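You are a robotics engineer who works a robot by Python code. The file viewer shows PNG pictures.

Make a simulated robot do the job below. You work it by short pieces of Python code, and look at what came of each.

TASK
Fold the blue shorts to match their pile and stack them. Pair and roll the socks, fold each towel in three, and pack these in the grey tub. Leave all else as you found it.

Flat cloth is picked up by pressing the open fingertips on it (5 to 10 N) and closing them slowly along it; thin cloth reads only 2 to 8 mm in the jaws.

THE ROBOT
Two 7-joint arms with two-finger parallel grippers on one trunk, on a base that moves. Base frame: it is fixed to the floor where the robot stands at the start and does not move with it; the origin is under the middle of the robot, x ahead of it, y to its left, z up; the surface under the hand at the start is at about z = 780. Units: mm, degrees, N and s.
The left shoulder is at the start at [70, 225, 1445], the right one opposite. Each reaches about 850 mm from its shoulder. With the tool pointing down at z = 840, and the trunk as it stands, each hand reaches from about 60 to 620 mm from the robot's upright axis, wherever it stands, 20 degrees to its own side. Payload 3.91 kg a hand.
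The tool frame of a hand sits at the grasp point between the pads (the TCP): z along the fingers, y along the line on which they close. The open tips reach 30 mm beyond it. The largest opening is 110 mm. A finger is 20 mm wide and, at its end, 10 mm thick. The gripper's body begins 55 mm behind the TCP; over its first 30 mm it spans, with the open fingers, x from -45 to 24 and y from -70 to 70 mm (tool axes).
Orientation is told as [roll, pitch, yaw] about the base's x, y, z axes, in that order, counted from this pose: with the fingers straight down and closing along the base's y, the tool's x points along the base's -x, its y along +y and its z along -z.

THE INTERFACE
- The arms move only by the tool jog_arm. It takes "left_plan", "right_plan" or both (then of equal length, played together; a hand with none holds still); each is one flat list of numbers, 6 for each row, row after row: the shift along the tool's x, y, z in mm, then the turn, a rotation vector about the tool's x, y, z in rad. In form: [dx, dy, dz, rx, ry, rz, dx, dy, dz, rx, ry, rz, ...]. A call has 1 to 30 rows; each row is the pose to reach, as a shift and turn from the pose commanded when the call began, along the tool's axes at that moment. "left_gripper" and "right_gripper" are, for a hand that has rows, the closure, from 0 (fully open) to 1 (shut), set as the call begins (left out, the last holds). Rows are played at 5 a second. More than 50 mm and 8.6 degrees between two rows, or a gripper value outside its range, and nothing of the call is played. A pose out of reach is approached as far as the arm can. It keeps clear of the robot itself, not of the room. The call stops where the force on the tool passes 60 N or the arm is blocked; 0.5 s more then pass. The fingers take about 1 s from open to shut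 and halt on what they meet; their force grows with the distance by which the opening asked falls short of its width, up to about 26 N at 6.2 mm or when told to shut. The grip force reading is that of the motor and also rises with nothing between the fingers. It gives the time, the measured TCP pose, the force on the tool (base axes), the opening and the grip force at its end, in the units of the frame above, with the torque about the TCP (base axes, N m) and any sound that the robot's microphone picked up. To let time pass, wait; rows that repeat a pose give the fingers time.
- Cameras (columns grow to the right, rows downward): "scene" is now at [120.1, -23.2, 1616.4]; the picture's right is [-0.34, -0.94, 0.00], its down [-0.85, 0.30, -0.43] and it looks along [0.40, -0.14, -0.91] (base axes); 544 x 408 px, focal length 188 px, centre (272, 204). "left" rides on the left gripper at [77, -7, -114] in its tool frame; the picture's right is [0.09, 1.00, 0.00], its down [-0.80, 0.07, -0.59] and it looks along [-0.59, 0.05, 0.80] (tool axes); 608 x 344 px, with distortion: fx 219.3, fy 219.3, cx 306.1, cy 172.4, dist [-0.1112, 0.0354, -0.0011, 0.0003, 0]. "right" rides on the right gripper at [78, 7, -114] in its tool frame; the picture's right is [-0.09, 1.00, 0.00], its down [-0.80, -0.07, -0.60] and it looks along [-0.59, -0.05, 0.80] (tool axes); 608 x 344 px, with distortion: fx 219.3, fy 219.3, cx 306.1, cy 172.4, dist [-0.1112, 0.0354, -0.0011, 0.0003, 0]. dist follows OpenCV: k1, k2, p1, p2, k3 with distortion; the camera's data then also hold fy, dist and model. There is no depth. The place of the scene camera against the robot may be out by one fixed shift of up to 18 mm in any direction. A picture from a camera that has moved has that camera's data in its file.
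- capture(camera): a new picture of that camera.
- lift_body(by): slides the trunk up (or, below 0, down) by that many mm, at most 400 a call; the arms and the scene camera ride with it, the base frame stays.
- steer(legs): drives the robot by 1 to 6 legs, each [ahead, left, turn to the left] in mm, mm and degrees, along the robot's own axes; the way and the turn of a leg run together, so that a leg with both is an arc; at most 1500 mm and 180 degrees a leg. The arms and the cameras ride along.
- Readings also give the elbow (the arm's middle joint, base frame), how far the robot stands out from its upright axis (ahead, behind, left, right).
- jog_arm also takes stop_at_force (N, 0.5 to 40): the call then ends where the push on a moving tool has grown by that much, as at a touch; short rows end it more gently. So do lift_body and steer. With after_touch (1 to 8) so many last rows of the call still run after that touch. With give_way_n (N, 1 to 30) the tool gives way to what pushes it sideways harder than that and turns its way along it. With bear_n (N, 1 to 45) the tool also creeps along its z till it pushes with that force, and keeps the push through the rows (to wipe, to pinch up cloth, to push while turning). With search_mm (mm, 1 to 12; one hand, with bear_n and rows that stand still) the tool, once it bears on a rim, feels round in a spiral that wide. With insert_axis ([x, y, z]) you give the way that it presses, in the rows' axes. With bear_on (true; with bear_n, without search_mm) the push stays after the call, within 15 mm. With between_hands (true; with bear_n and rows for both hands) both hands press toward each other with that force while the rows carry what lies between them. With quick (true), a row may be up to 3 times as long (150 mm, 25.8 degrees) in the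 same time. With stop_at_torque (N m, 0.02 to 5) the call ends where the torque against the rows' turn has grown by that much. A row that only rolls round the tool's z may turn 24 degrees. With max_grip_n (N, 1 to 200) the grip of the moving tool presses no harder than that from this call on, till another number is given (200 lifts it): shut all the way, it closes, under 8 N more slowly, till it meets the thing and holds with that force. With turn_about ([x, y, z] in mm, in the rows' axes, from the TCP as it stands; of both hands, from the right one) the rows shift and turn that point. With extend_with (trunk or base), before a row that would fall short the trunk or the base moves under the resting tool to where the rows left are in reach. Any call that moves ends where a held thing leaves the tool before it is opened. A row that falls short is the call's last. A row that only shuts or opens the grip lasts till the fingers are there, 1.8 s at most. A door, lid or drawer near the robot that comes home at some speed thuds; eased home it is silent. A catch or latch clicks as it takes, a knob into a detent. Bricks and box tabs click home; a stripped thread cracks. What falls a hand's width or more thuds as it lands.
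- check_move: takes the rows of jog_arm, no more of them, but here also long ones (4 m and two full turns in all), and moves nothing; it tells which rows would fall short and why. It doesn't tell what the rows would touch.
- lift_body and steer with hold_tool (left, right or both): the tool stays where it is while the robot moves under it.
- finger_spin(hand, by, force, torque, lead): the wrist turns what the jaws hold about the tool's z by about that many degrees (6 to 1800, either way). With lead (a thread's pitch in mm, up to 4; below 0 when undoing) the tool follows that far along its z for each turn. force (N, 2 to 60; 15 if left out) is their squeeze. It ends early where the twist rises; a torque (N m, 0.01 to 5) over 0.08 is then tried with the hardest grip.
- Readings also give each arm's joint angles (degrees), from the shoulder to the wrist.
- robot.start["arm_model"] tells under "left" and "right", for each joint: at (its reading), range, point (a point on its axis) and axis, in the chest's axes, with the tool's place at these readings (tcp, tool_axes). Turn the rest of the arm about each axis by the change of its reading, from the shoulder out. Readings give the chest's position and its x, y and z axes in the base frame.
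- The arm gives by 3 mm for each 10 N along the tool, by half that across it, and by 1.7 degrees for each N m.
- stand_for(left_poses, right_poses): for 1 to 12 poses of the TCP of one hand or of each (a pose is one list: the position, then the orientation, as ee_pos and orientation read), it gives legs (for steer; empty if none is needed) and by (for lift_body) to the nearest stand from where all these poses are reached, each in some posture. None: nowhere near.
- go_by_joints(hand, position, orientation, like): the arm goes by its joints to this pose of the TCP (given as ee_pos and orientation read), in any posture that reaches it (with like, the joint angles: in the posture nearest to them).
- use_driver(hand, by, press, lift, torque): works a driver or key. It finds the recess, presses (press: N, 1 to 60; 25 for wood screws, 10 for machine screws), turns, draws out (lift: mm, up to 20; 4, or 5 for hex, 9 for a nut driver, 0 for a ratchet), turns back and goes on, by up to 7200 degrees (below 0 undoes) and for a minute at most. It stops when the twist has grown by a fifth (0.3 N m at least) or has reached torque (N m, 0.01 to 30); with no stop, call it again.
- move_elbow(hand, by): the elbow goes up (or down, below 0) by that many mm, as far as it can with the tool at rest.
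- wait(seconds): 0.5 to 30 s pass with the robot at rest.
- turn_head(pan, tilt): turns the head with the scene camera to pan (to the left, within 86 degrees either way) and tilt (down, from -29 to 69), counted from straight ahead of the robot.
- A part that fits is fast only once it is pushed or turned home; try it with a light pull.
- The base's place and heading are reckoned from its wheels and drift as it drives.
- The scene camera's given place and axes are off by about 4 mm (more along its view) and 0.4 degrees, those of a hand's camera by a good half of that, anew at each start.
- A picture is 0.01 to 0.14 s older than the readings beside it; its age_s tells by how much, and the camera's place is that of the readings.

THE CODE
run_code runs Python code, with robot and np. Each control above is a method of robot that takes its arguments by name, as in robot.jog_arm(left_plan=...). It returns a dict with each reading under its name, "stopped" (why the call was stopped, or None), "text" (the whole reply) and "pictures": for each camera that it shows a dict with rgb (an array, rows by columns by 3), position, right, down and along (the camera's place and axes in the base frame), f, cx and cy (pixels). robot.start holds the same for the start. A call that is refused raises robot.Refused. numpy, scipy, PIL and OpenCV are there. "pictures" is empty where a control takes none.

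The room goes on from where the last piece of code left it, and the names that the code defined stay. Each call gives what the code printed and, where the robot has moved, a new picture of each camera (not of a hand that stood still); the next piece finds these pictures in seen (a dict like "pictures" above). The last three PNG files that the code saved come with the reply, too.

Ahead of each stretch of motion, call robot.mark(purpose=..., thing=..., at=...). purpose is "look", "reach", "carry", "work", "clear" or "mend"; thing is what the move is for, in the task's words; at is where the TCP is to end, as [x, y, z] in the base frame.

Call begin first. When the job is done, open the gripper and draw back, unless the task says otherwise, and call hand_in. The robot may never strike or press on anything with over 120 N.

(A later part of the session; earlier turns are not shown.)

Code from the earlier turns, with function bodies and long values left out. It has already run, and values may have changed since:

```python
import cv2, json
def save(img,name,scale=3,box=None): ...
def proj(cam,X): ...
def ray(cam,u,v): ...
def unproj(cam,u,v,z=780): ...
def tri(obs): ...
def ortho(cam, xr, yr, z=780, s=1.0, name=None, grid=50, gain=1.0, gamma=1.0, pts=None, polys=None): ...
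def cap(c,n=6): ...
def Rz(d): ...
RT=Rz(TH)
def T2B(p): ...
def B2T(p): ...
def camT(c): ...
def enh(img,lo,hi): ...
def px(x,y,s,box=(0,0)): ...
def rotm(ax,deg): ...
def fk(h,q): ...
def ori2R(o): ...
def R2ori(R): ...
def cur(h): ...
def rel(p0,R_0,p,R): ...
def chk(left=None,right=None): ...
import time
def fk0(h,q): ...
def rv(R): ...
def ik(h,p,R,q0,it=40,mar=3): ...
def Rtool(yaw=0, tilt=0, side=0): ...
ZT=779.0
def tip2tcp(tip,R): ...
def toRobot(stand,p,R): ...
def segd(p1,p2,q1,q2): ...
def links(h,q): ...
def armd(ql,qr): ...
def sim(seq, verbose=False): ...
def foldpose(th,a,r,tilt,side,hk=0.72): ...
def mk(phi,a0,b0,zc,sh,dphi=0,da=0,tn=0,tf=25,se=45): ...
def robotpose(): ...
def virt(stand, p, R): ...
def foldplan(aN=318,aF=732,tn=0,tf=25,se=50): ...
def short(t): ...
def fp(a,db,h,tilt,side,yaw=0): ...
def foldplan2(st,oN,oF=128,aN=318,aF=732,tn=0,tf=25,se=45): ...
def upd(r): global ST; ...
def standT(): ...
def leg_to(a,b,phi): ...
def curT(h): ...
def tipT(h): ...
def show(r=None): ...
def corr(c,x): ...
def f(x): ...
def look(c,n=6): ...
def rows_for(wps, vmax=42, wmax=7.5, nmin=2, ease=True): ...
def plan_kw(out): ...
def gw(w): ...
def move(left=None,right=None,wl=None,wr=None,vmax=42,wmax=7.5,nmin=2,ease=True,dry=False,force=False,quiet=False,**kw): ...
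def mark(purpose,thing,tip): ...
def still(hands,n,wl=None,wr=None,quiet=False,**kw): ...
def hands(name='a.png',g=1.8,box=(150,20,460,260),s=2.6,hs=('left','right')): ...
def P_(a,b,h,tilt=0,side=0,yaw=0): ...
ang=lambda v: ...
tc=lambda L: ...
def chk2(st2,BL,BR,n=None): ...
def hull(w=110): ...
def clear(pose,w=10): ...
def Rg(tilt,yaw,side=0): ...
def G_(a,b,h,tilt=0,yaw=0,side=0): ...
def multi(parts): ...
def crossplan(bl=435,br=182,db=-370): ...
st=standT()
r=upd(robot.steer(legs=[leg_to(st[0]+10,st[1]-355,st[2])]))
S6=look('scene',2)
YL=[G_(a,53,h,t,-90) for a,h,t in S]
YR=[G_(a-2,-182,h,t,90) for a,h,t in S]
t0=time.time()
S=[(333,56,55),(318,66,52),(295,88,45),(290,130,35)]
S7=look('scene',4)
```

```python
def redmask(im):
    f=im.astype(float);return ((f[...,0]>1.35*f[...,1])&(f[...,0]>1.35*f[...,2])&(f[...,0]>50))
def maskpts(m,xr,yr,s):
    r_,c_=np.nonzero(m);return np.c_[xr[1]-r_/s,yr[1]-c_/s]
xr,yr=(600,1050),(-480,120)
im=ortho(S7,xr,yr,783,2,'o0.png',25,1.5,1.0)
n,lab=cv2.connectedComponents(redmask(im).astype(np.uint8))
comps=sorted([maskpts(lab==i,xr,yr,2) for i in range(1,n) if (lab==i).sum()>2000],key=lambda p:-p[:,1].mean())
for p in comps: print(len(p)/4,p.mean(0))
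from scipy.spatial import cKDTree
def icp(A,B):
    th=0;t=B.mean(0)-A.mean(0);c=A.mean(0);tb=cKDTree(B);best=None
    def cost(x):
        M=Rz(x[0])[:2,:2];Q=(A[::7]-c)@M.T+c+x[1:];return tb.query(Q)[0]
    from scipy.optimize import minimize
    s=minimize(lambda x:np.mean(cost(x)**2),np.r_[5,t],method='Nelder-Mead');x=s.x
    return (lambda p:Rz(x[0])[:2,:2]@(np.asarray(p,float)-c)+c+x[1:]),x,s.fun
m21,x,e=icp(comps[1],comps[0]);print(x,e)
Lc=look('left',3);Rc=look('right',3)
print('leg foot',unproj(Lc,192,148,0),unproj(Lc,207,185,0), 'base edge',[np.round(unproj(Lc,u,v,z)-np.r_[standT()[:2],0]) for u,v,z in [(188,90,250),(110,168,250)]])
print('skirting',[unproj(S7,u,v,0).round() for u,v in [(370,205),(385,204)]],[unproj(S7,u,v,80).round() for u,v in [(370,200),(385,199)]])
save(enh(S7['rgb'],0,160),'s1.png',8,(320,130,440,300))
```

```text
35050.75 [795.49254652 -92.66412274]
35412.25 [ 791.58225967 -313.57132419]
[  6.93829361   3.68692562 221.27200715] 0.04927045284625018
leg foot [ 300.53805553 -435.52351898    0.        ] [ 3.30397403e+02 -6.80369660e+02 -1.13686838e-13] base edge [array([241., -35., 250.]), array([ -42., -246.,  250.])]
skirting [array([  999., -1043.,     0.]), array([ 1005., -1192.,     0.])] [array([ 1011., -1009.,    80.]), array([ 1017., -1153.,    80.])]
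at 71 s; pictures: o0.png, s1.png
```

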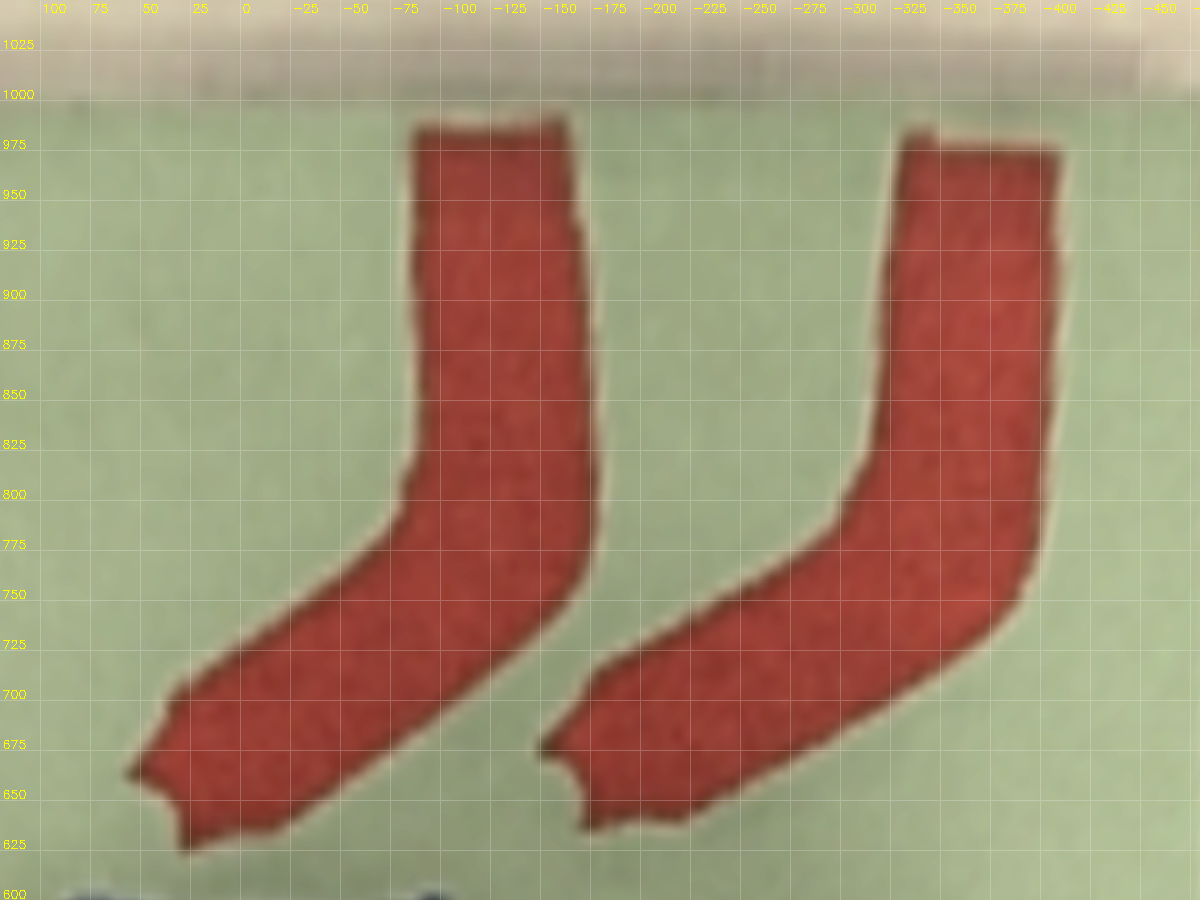

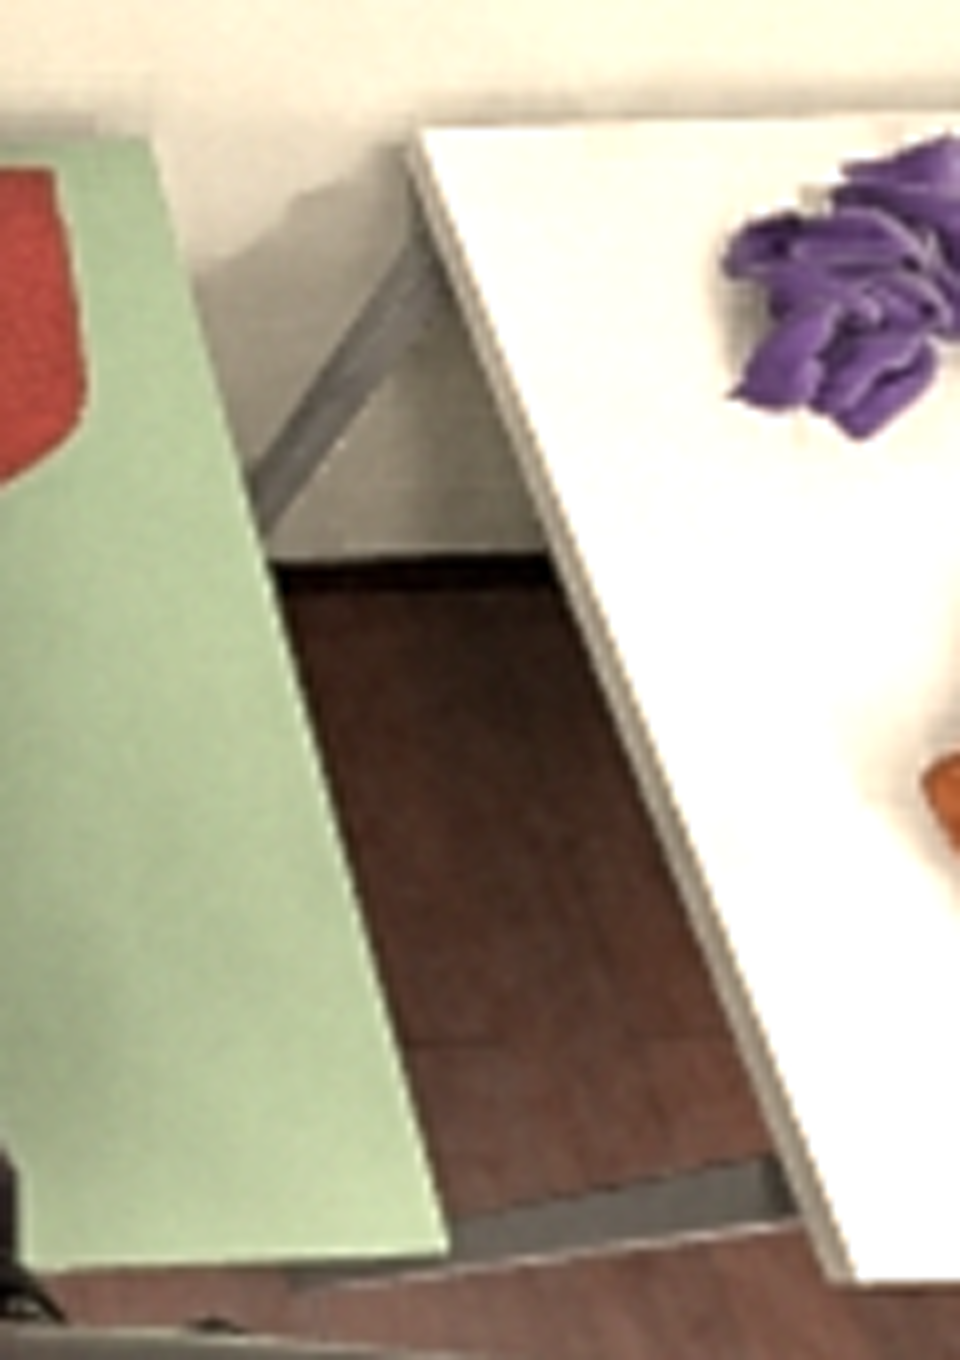

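```python
def dirv(d): return np.array([np.cos(np.radians(d)),np.sin(np.radians(d))])
def sockplan(gl,gf,yl=-4,yf=-62,m=m21,rot=6.9,lean=0):
    gl=np.array(gl,float);gf=np.array(gf,float)
    cl=gl-17*dirv(yl);cf=gf+17*dirv(yf)   # after closing
    tl=m(cl);tf=m(cf)
    def H(p,h,y,t=0): return ([p[0],p[1],ZT+h],Rtool(y,t))
    R_=[H(gl,60,yl+90,lean),H(gl,3,yl+90,lean),H(cl,3,yl+90,lean)];L_=[H(gf,60,yf+90),H(gf,3,yf+90),H(cf,3,yf+90)]
    for f,h in [(0.05,60),(0.3,125),(0.58,125),(0.8,65),(1,9)]:
        R_.append(H(cl+(tl-cl)*f,h,yl+90+rot*f,lean));L_.append(H(cf+(tf-cf)*f,h,yf+90+rot*f))
    return L_,R_
SL,SR=sockplan((912,-364),(688,-215),lean=0)
for s in [(215,-110,22,1240),(215,-110,15,1220),(220,-110,10,1200),(210,-110,28,1240),(215,-110,22,1200)]:
    print(s,np.round(sim([(s,l,r_) for l,r_ in zip(tc(SL),tc(SR))])))
_=sim([((215,-110,22,1240),l,r_) for l,r_ in zip(tc(SL),tc(SR))],True)
```

```text
(215, -110, 22, 1240) [388. 157.]
(215, -110, 15, 1220) [101. 144.]
(220, -110, 10, 1200) [ 45. 127.]
(210, -110, 28, 1240) [285. 165.]
(215, -110, 22, 1200) [190. 152.]
[ 215 -110   22 1240] 68 0 193 [ 57. -20. -70.  54. -81. -41. 158.] [  37.   18.   33.   57.  -41. -100.  -60.]
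[ 215 -110   22 1240] 388 0 314 [ 26. -20. -41.  29. -81. -73. 120.] [ 35.  22.  27.  49. -39. -89. -59.]
[ 215 -110   22 1240] 130 0 326 [ 66. -20. -74.  29. -77. -48. 165.] [ 32.  19.  30.  55. -42. -92. -58.]
[ 215 -110   22 1240] 241 0 246 [ 89. -20. -95.  50. -81.   3. 169.] [  35.   15.   36.   63.  -45. -103.  -57.]
[ 215 -110   22 1240] 39 0 157 [ 80. -20. -86.  55. -81. -11. 169.] [  37.   10.   26.   74.  -23. -112.  -72.]
[ 215 -110   22 1240] 18 0 159 [ 87. -20. -96.  52. -81.   3. 169.] [  38.    6.   20.   72.  -21. -111.  -68.]
[ 215 -110   22 1240] 0 0 167 [ 79. -16. -97.  51. -81.  -5. 169.] [  38.    5.   13.   63.  -20. -101.  -63.]
[ 215 -110   22 1240] 0 0 181 [  75.  -11. -101.   51.  -75.   -7.  165.] [ 40.   5.   6.  50. -18. -90. -61.]
at 71 s; pictures: none, as the robot has not moved
```

```python
def sockplan(gl,gf,yl=-4,yf=-62,m=m21,rot=6.9,tl_=30,tf_=30):
    gl=np.array(gl,float);gf=np.array(gf,float);tl=m(gl);tf=m(gf)
    def H(p,h,y,t=0): return ([p[0],p[1],ZT+h],Rtool(y,t))
    R_=[H(gl,60,yl,tl_),H(gl,6,yl,tl_)];L_=[H(gf,60,yf,tf_),H(gf,6,yf,tf_)]
    for f,h in [(0.05,60),(0.25,135),(0.5,135),(0.75,75),(1,14)]:
        R_.append(H(gl+(tl-gl)*f,h,yl+rot*f,tl_));L_.append(H(gf+(tf-gf)*f,h,yf+rot*f,tf_))
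    return L_,R_
for tl_,tf_ in [(30,30),(38,38)]:
  SL,SR=sockplan((930,-345),(705,-205),tl_=tl_,tf_=tf_)
  for s in [(215,-110,0,1300),(215,-110,0,1250),(215,-110,10,1300),(215,-110,-10,1250),(170,-130,0,1250),(215,-110,5,1340)]:
    print(tl_,s,np.round(sim([(s,l,r_) for l,r_ in zip(tc(SL),tc(SR))])),chk2(s,SL,SR))
```

```text
30 (215, -110, 0, 1300) [ 16. 208.] ["left hand would fall short: row 1 (row 1: the arm would meet the robot's body; short by 48.0 mm and 7.0 degrees", 'right hand would fall short: row 7 (row 7: the arm is stretched; short by 9.0 mm and 0.0 degrees']
30 (215, -110, 0, 1250) [ 18. 201.] ["left hand would fall short: row 1 (row 1: the arm would meet the robot's body; short by 76.0 mm and 10.0 degrees"]
30 (215, -110, 10, 1300) [  2. 202.] ["left hand would fall short: row 1 (row 1: the arm would meet the robot's body; short by 94.0 mm and 11.0 degrees"]
30 (215, -110, -10, 1250) [ 68. 208.] ["left hand would fall short: row 1 (row 1: the arm would meet the robot's body; short by 56.0 mm and 9.0 degrees", "right hand would fall short: row 7 (row 7: the arm would meet the robot's body; short by 81.0 mm and 2.0 degrees"]
30 (170, -130, 0, 1250) [293. 199.] ["left hand would fall short: row 1 (row 1: the arm would meet the robot's body; short by 97.0 mm and 12.0 degrees", 'right hand would fall short: row 7 (row 7: the arm is stretched; short by 53.0 mm and 1.0 degrees']
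30 (215, -110, 5, 1340) [ 11. 209.] ["left hand would fall short: row 1 (row 1: the arm would meet the robot's body; short by 49.0 mm and 6.0 degrees", 'right hand would fall short: row 7 (row 7: the arm is stretched; short by 11.0 mm and 0.0 degrees']
38 (215, -110, 0, 1300) [  3. 210.] every row is in reach
38 (215, -110, 0, 1250) [ 24. 206.] ["left hand would fall short: row 1 (row 1: the arm would meet the robot's body; short by 50.0 mm and 7.0 degrees"]
38 (215, -110, 10, 1300) [  0. 207.] ["left hand would fall short: row 1 (row 1: the arm would meet the robot's body; short by 55.0 mm and 7.0 degrees"]
38 (215, -110, -10, 1250) [ 30. 208.] ["right hand would fall short: row 7 (row 7: the arm would meet the robot's body; short by 43.0 mm and 1.0 degrees"]
38 (170, -130, 0, 1250) [ 23. 210.] ["left hand would fall short: row 1 (row 1: the arm would meet the robot's body; short by 50.0 mm and 6.0 degrees", 'right hand would fall short: row 7 (row 7: the arm is stretched; short by 22.0 mm and 0.0 degrees']
38 (215, -110, 5, 1340) [  0. 212.] every row is in reach
at 71 s; pictures: scene
```

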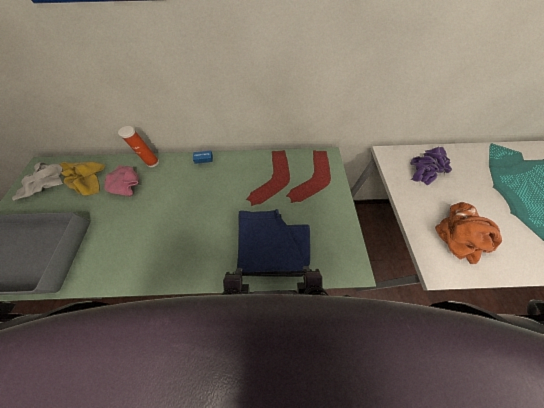

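```python
mark("reach","socks",[715,-214,ZT+170])
r=upd(robot.steer(legs=[leg_to(212,-108,4)]));show(r)
S8=look('scene',4)
im=ortho(S8,xr,yr,783,2,'o0.png',25,1.5,1.0)
n,lab=cv2.connectedComponents(redmask(im).astype(np.uint8))
comps=sorted([maskpts(lab==i,xr,yr,2) for i in range(1,n) if (lab==i).sum()>2000],key=lambda p:-p[:,1].mean())
for p in comps: print(len(p)/4,p.mean(0))
m21,x,e=icp(comps[1],comps[0]);print(x,e)
```

```text
t 73.1 stand [ 212.3 -108.2    4.2 1441.1]
 left tip [426.5  23.  908.2] ori [ 34.9  -0.1 -83.5] F [0.5 0.9 0.5] w 26.0 gf 0.0 q [ -7  39 -91 114  76 -46 -67]
 right tip [ 451.5 -209.7  907.5] ori [-34.7   0.1  96.2] F [-0.7 -0.6 -1. ] w 26.4 gf 0.1 q [ -2  43 -94 115  71 -47 -64]
35428.5 [792.33570783 -89.79889425]
35773.0 [ 789.3487232  -310.96416641]
[  6.86066364   2.80444172 221.27508054] 0.04883803048693038
at 73 s; pictures: scene, right, left, o0.png
```

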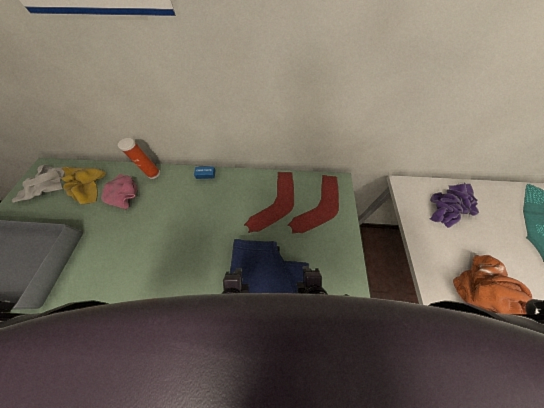

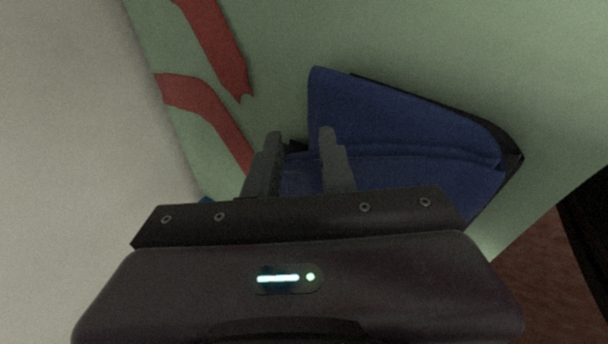

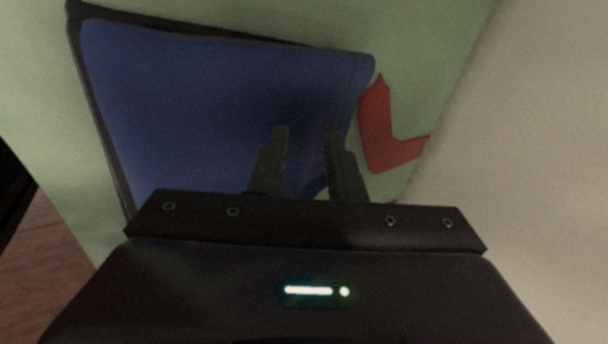

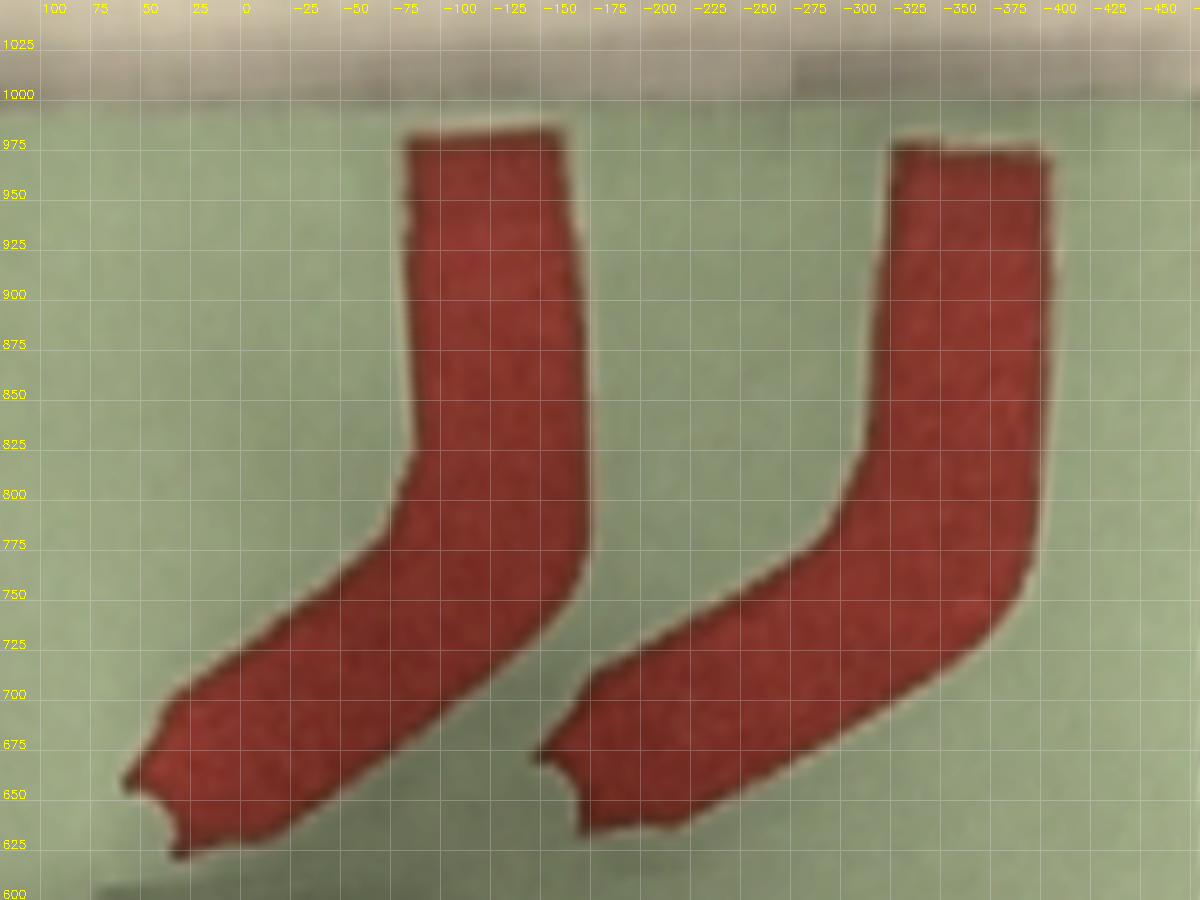

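```python
def H(p,h,y,t=0,sd=0): return ([p[0],p[1],ZT+h],Rtool(y,t,sd))
def sockplan(gl,gf,yl=-4,yf=-60,rot=6.9,tl_=38,tf_=38):
    gl=np.array(gl,float);gf=np.array(gf,float)
    tl=m21(gl-15*dirv(yl+90));tf=m21(gf-15*dirv(yf+90));d=dirv(60)
    R_=[H(gl,50,yl,tl_),H(gl,8,yl,tl_)];L_=[H(gf,50,yf,tf_),H(gf,8,yf,tf_)]
    R_+=[H(gl+[-8,8],60,yl,tl_)];L_+=[H(gf+[-8,8],60,yf,tf_)]
    for f,back,h in [(0.6,130,135),(1,85,110),(1,42,60),(1,0,17)]:
        R_.append(H(tl-back*d,h,yl+rot*f,tl_));L_.append(H(tf-back*d,h,yf+rot*f,tf_))
    return L_,R_
GL,GF=(930,-339),(713,-212)
SL,SR=sockplan(GL,GF)
st=standT()
for zc in (1340,1325,1310):
    print(zc,chk2((*st[:3],zc),SL,SR))
print([np.round(p[0]) for p in SL],[np.round(p[0]) for p in SR])
b,_f=hull();tip,R=SL[1];print((b@R.T+tip2tcp(tip,R))[-8:].round())
up=lambda P,dz:([P[0][0],P[0][1],P[0][2]+dz],P[1])
move(left=[up(SL[0],116)],right=[up(SR[0],116)],dry=True)
```

```text
1340 every row is in reach
1325 every row is in reach
1310 ["left hand would fall short: row 1 (row 1: the arm would meet the robot's body; short by 8.0 mm and 1.0 degrees"]
[array([ 713., -212.,  829.]), array([ 713., -212.,  787.]), array([ 705., -204.,  839.]), array([ 628., -122.,  914.]), array([650., -83., 889.]), array([672., -46., 839.]), array([693., -10., 796.])] [array([ 930., -339.,  829.]), array([ 930., -339.,  787.]), array([ 922., -331.,  839.]), array([ 871., -228.,  914.]), array([ 893., -189.,  889.]), array([ 915., -152.,  839.]), array([ 936., -116.,  796.])]
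[[ 627. -118.  849.]
 [ 614.  -97.  880.]
 [ 675.  -90.  849.]
 [ 663.  -69.  880.]
 [ 611.  -91.  824.]
 [ 599.  -70.  855.]
 [ 659.  -63.  824.]
 [ 647.  -42.  855.]]
rows 15 every row is in reach
at 73 s; pictures: scene
```

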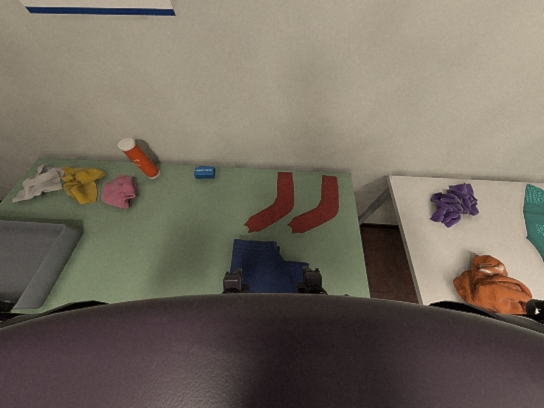

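```python
mark("reach","socks",SL[0][0])
move(left=[up(SL[0],110)],right=[up(SR[0],110)],wl=40,wr=40,quiet=True)
r=upd(robot.lift_body(by=-110));show(r)
_=ortho(look('left',3),(600,850),(-380,-80),783,3,'o1.png',25,2.0,1.0,pts=[GF])
_=ortho(look('right',3),(780,1030),(-480,-180),783,3,'o2.png',25,2.0,1.0,pts=[GL])
print(short(chk(tc2:=[(T2B(p),RT@R) for p,R in tc(SL)],[(T2B(p),RT@R) for p,R in tc(SR)])))
```

```text
t 79.8 stand [ 212.2 -108.2    4.2 1331. ]
 left tip [ 712.3 -211.6  830.6] ori [  0.4 -37.9 -60.4] F [-0.7 -1.1  0.2] w 39.8 gf 0.0 q [ 10  -8 -26  75 -32 -51  -7]
 right tip [ 929.8 -339.   831. ] ori [  0.2 -38.2  -4. ] F [ 0.9 -1.5 -2.4] w 40.3 gf 0.0 q [ 27  19 -21  60 -12 -44  40]
every row is in reach
at 80 s; pictures: scene, right, left, o1.png, o2.png
```

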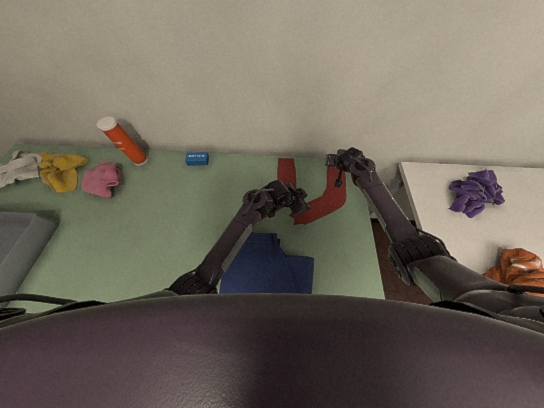

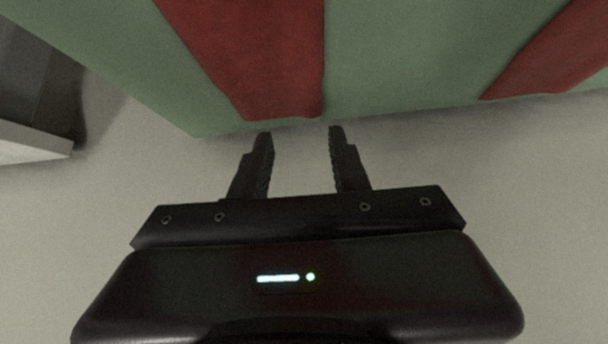

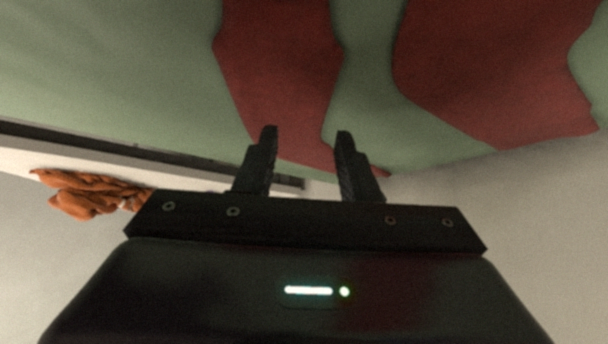

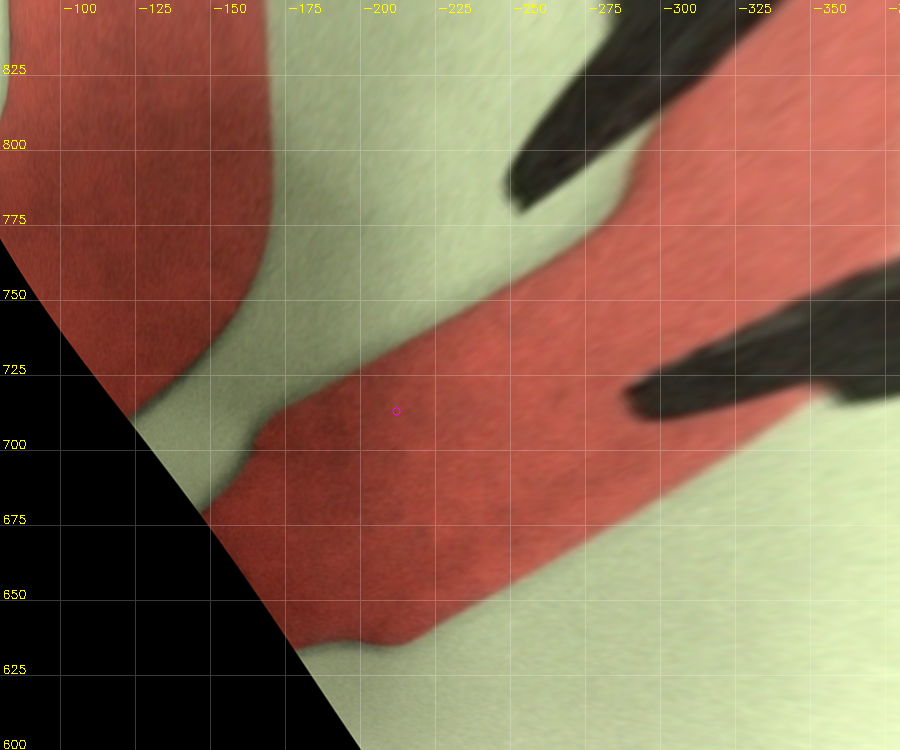

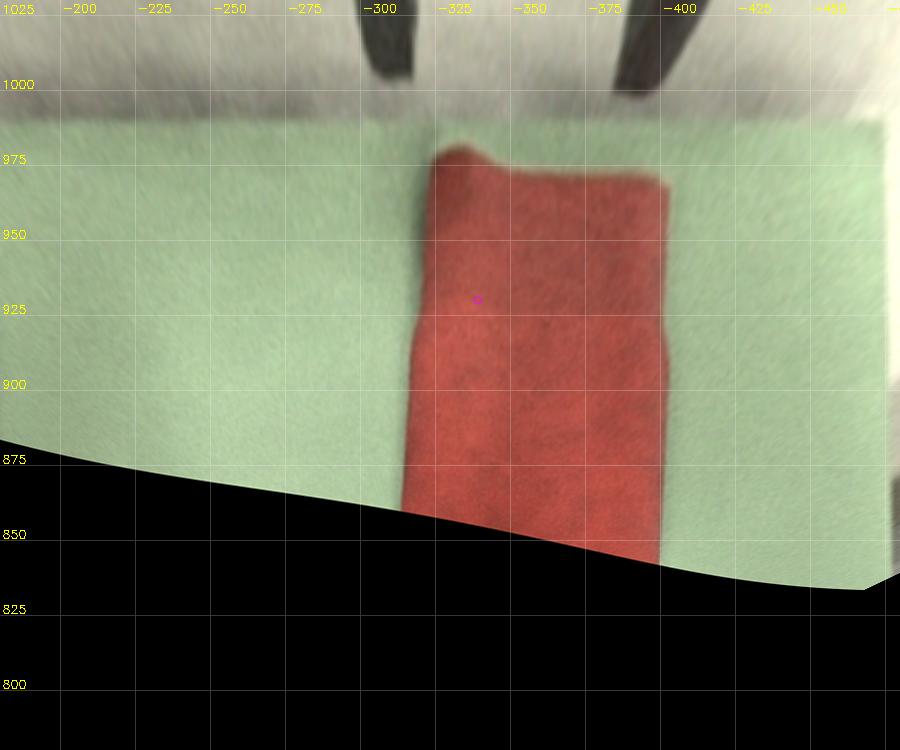

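```python
t0=time.time()
GL,GF=(930,-337),(714,-211)
mark("reach","socks",[*GF,ZT+8])
move(left=[H(np.array(GF)-3*dirv(-60),13,-60,38)],right=[H(np.array(GL)-3*dirv(-4),13,-4,38)],vmax=25,quiet=True)
r=still(['left','right'],4,bear_n=7)
r=still(['left','right'],7,wl=0,wr=0,bear_n=7,max_grip_n=25)
print(time.time()-t0)
hands(box=(100,0,520,240),s=1.9)
```

```text
t 82.0 stand [ 212.2 -108.2    4.2 1331.2]
 left tip [ 714.9 -213.5  787.9] ori [ -0.6 -38.2 -59.4] F [-0.5  1.2  2.9] w 39.8 gf 0.5 q [ 12  -8 -27  65 -29 -44 -10]
 right tip [ 931.5 -336.9  787.8] ori [ -0.5 -38.3  -3.6] F [-0.7  1.4  3.2] w 40.3 gf 0.1 q [ 30  16 -24  48  -8 -36  37]
 left joints allow a turn about the tool's z of: [280.0, 0.0] | right joints allow a turn about the tool's z of: [140.0, -320.0]
t 88.3 stand [ 212.2 -108.2    4.2 1331.1]
 left tip [ 715.7 -215.3  788.1] ori [ -0.4 -38.6 -59.7] F [-1.1 -1.1  9. ] w 2.6 gf 25.6 q [ 13  -8 -27  64 -29 -43 -10]
 right tip [ 937.  -336.2  787.8] ori [ -0.4 -38.6  -3.9] F [-1.2 -1.9  8.1] w 4.0 gf 8.6 q [ 31  15 -25  46  -7 -35  37]
 left joints allow a turn about the tool's z of: [280.0, 0.0] | right joints allow a turn about the tool's z of: [160.0, -320.0]
86.79891681671143
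at 88 s; pictures: scene, right, left, a.png
```

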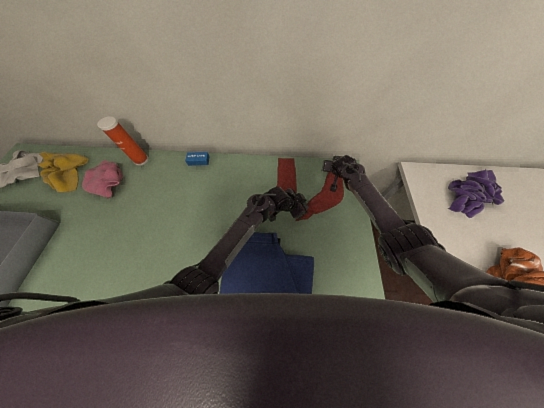

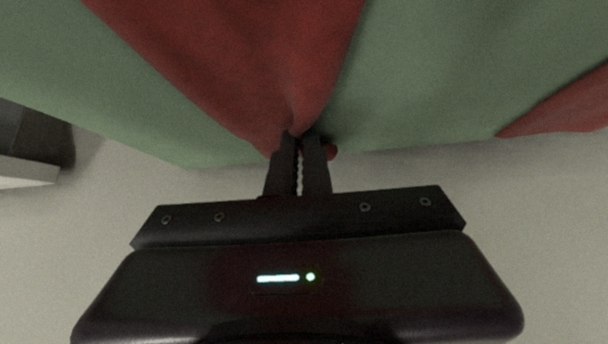

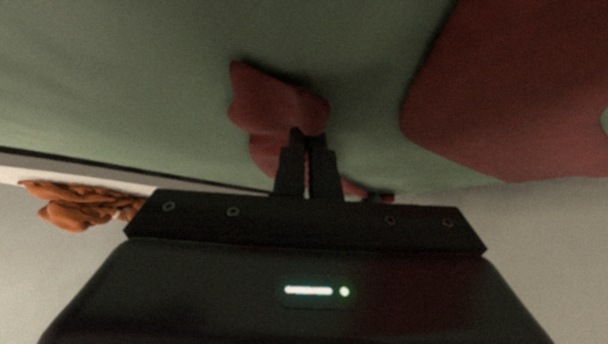

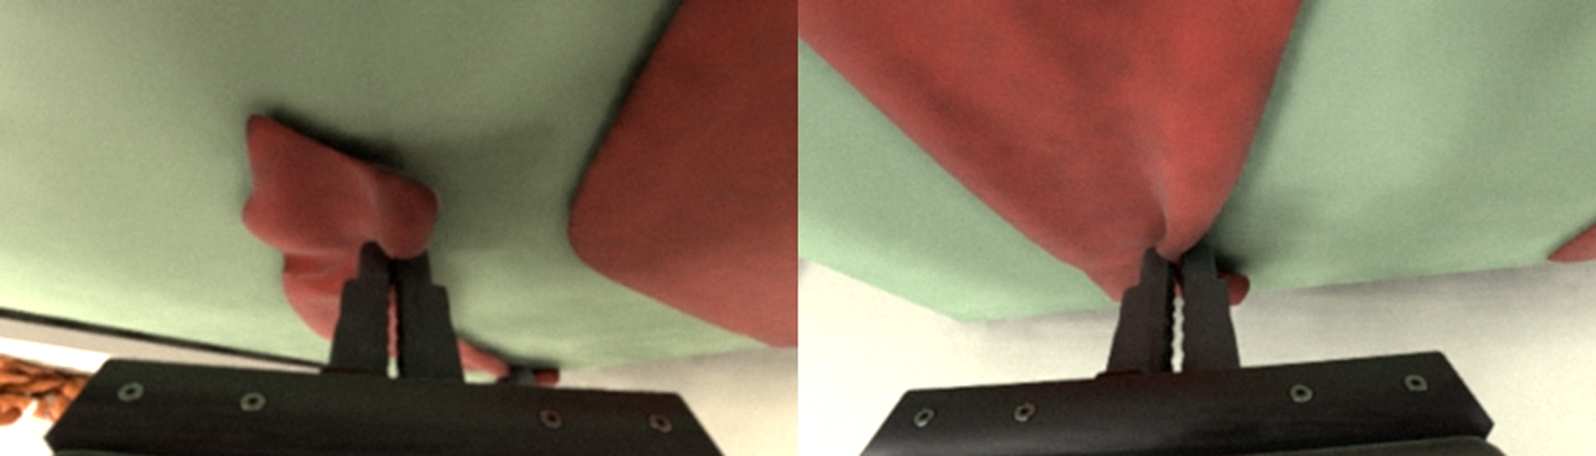

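```python
t0=time.time()
SL,SR=sockplan(tipT('right')[:2]-[2,0],tipT('left')[:2])
mark("carry","socks",SL[-1][0])
move(left=SL[2:5],right=SR[2:5],vmax=30,max_grip_n=200)
print(time.time()-t0)
_=ortho(look('scene',2),xr,yr,783,2,'o0.png',25,1.5,1.0,pts=[SL[-1][0],SR[-1][0]])
```

```text
t 91.2 stand [ 212.2 -108.2    4.2 1331. ]
 left tip [653.3 -85.3 884.7] ori [ -0.1 -37.5 -52.9] F [-0.6 -0.5  0. ] w 2.4 gf 25.7 q [ -8  -6  -6 105 -55 -62   3]
 right tip [ 898.  -187.   882.7] ori [  0.3 -37.2   2.7] F [ 1.9 -0.6 -1. ] w 3.5 gf 7.9 q [ 26  12 -31  73  -7 -58  40]
 left joints allow a turn about the tool's z of: [270.0, -10.0] | right joints allow a turn about the tool's z of: [80.0, -330.0]
28.53238582611084
at 92 s; pictures: scene, right, left, o0.png
```

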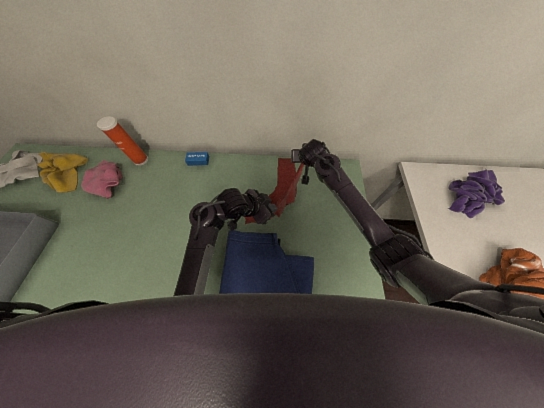

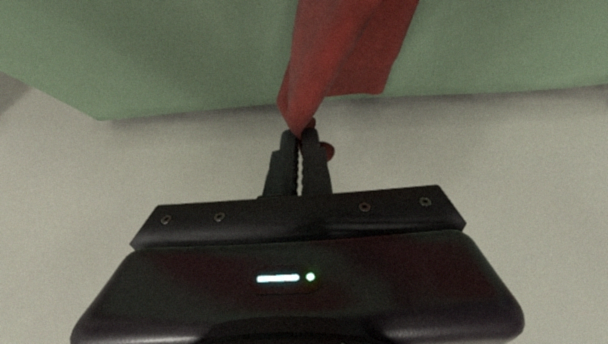

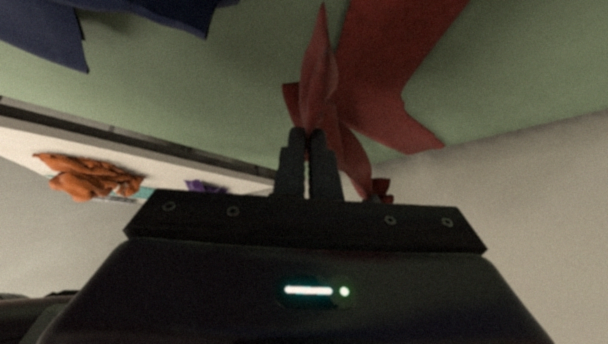

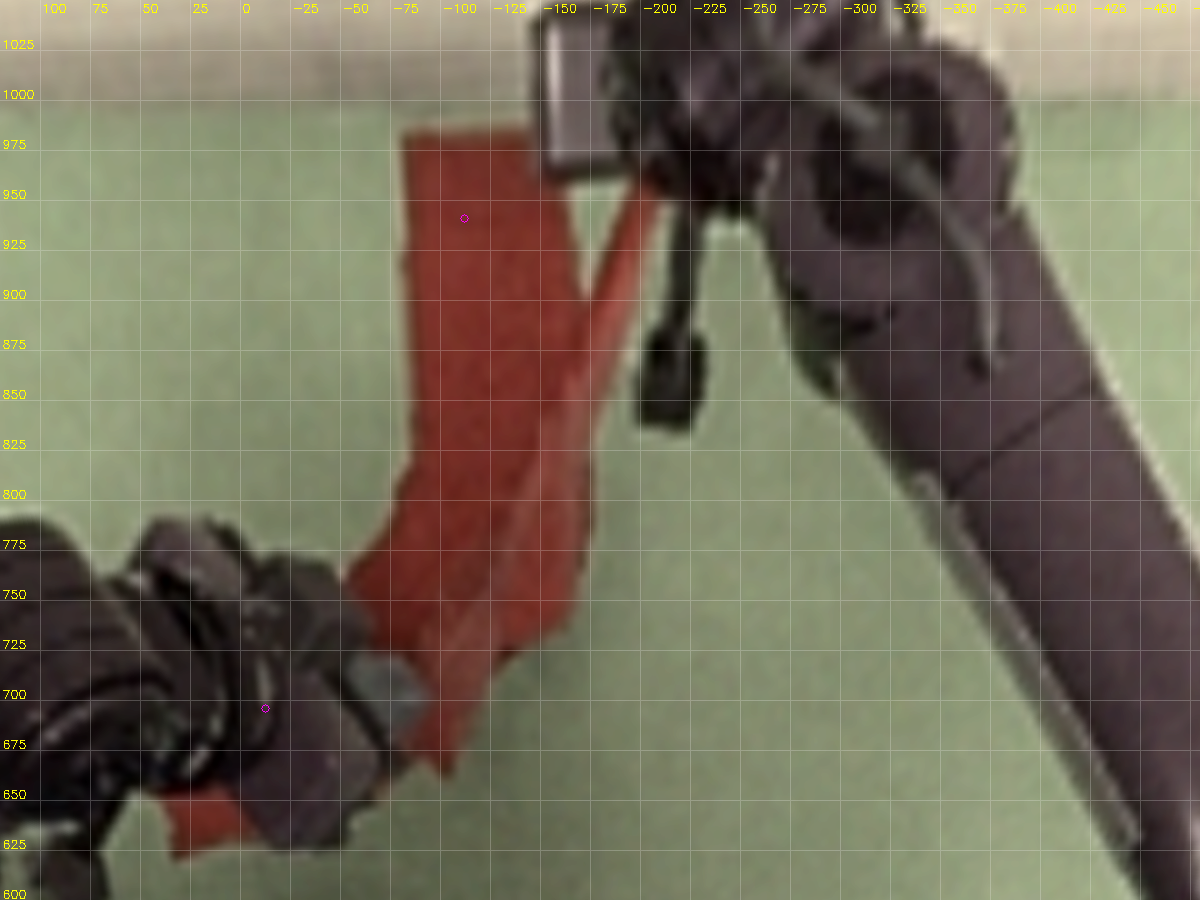

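```python
t0=time.time()
move(left=SL[5:],right=SR[5:],vmax=22)
print(time.time()-t0)
_=ortho(look('scene',2),xr,yr,785,2,'o0.png',25,1.5,1.0,pts=[SL[-1][0],SR[-1][0]])
hands(box=(50,0,570,240),s=1.5)
```

```text
t 93.7 stand [ 212.2 -108.2    4.2 1330.8]
 left tip [695.6 -12.7 796.1] ori [  0.3 -37.8 -53.2] F [ 0.4 -0.7 -1.5] w 2.4 gf 26.0 q [ -1   1   0  84 -51 -47  -8]
 right tip [ 941.7 -111.7  795.5] ori [ -0.3 -38.1   3. ] F [ 1.3  1.1 -1. ] w 3.7 gf 7.9 q [ 45  -8 -40  23   2 -34  40]
 left joints allow a turn about the tool's z of: [260.0, -30.0] | right joints allow a turn about the tool's z of: [70.0, -280.0]
28.7523295879364
at 94 s; pictures: scene, right, left, o0.png, a.png
```

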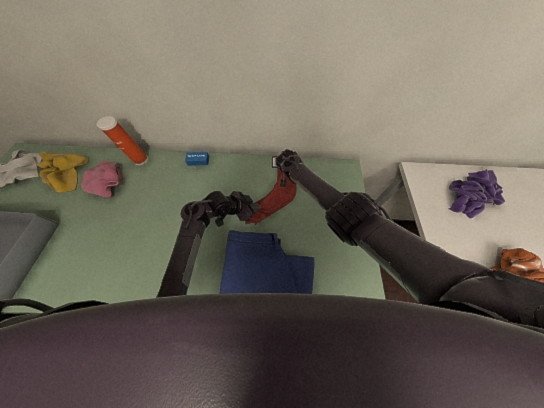

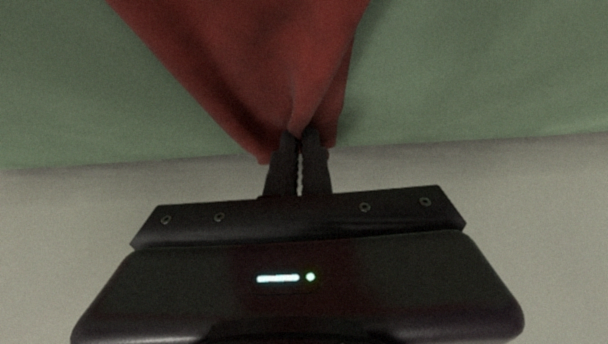

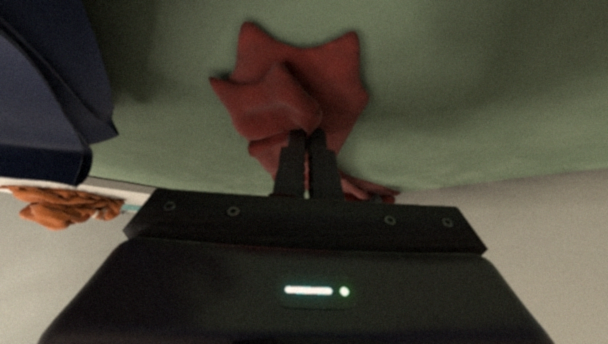

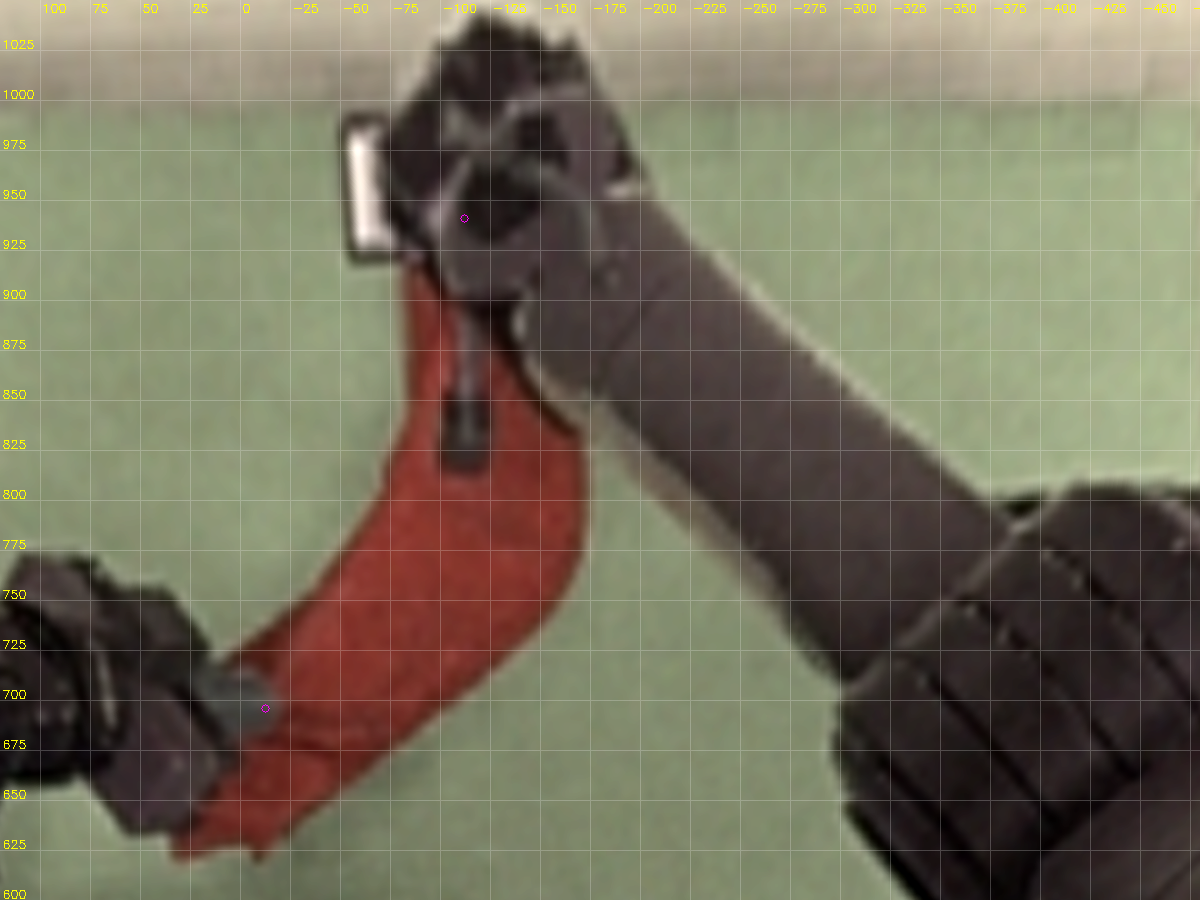

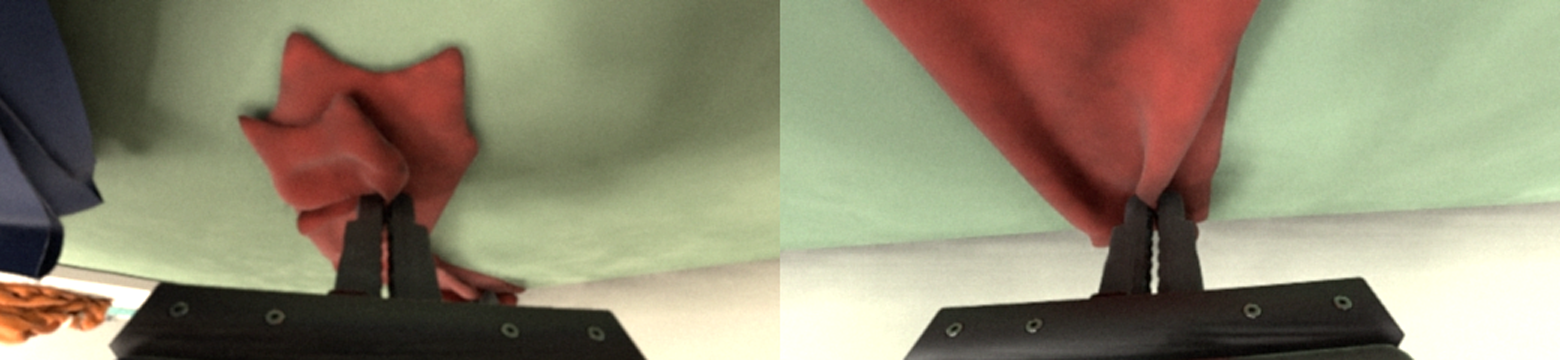

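```python
t0=time.time()
pl=tipT('left')[:2];pr=tipT('right')[:2]
nl=dirv(37);ul=dirv(-53)
mark("clear","socks",[*(pl+12*nl-40*ul),ZT+90])
move(left=[H(pl+7*nl-6*ul,17,-53,38),H(pl+12*nl-10*ul,22,-53,38),H(pl+16*nl-25*ul,55,-53,38),H([690,120],110,-35,35)],
     right=[H(pr+[0,3],17,3,38),H(pr+[-2,6],22,3,38),H(pr+[-30,6],55,3,38),H([790,-200],120,8,35)],wl=55,wr=55,vmax=22)
print(time.time()-t0)
_=ortho(look('scene',4),xr,yr,785,2,'o0.png',25,1.5,1.0)
_=ortho(look('left',3),(600,850),(-200,120),787,3,'o1.png',25,2.0,1.0)
```

```text
t 97.1 stand [ 212.2 -108.2    4.2 1330.9]
 left tip [689.6 120.1 888.7] ori [ -0.1 -35.5 -34.9] F [-1.  -1.   2.1] w 55.0 gf 0.1 q [ -2  10  13 102 -72 -51  26]
 right tip [ 788.6 -202.2  899.2] ori [  0.2 -35.1   8. ] F [ 1.8 -1.7 -1.7] w 55.0 gf 0.0 q [  7  18 -24 100 -13 -66  38]
 left joints allow a turn about the tool's z of: [230.0, -80.0] | right joints allow a turn about the tool's z of: [100.0, -330.0]
18.267284870147705
at 97 s; pictures: scene, right, left, o0.png, o1.png
```

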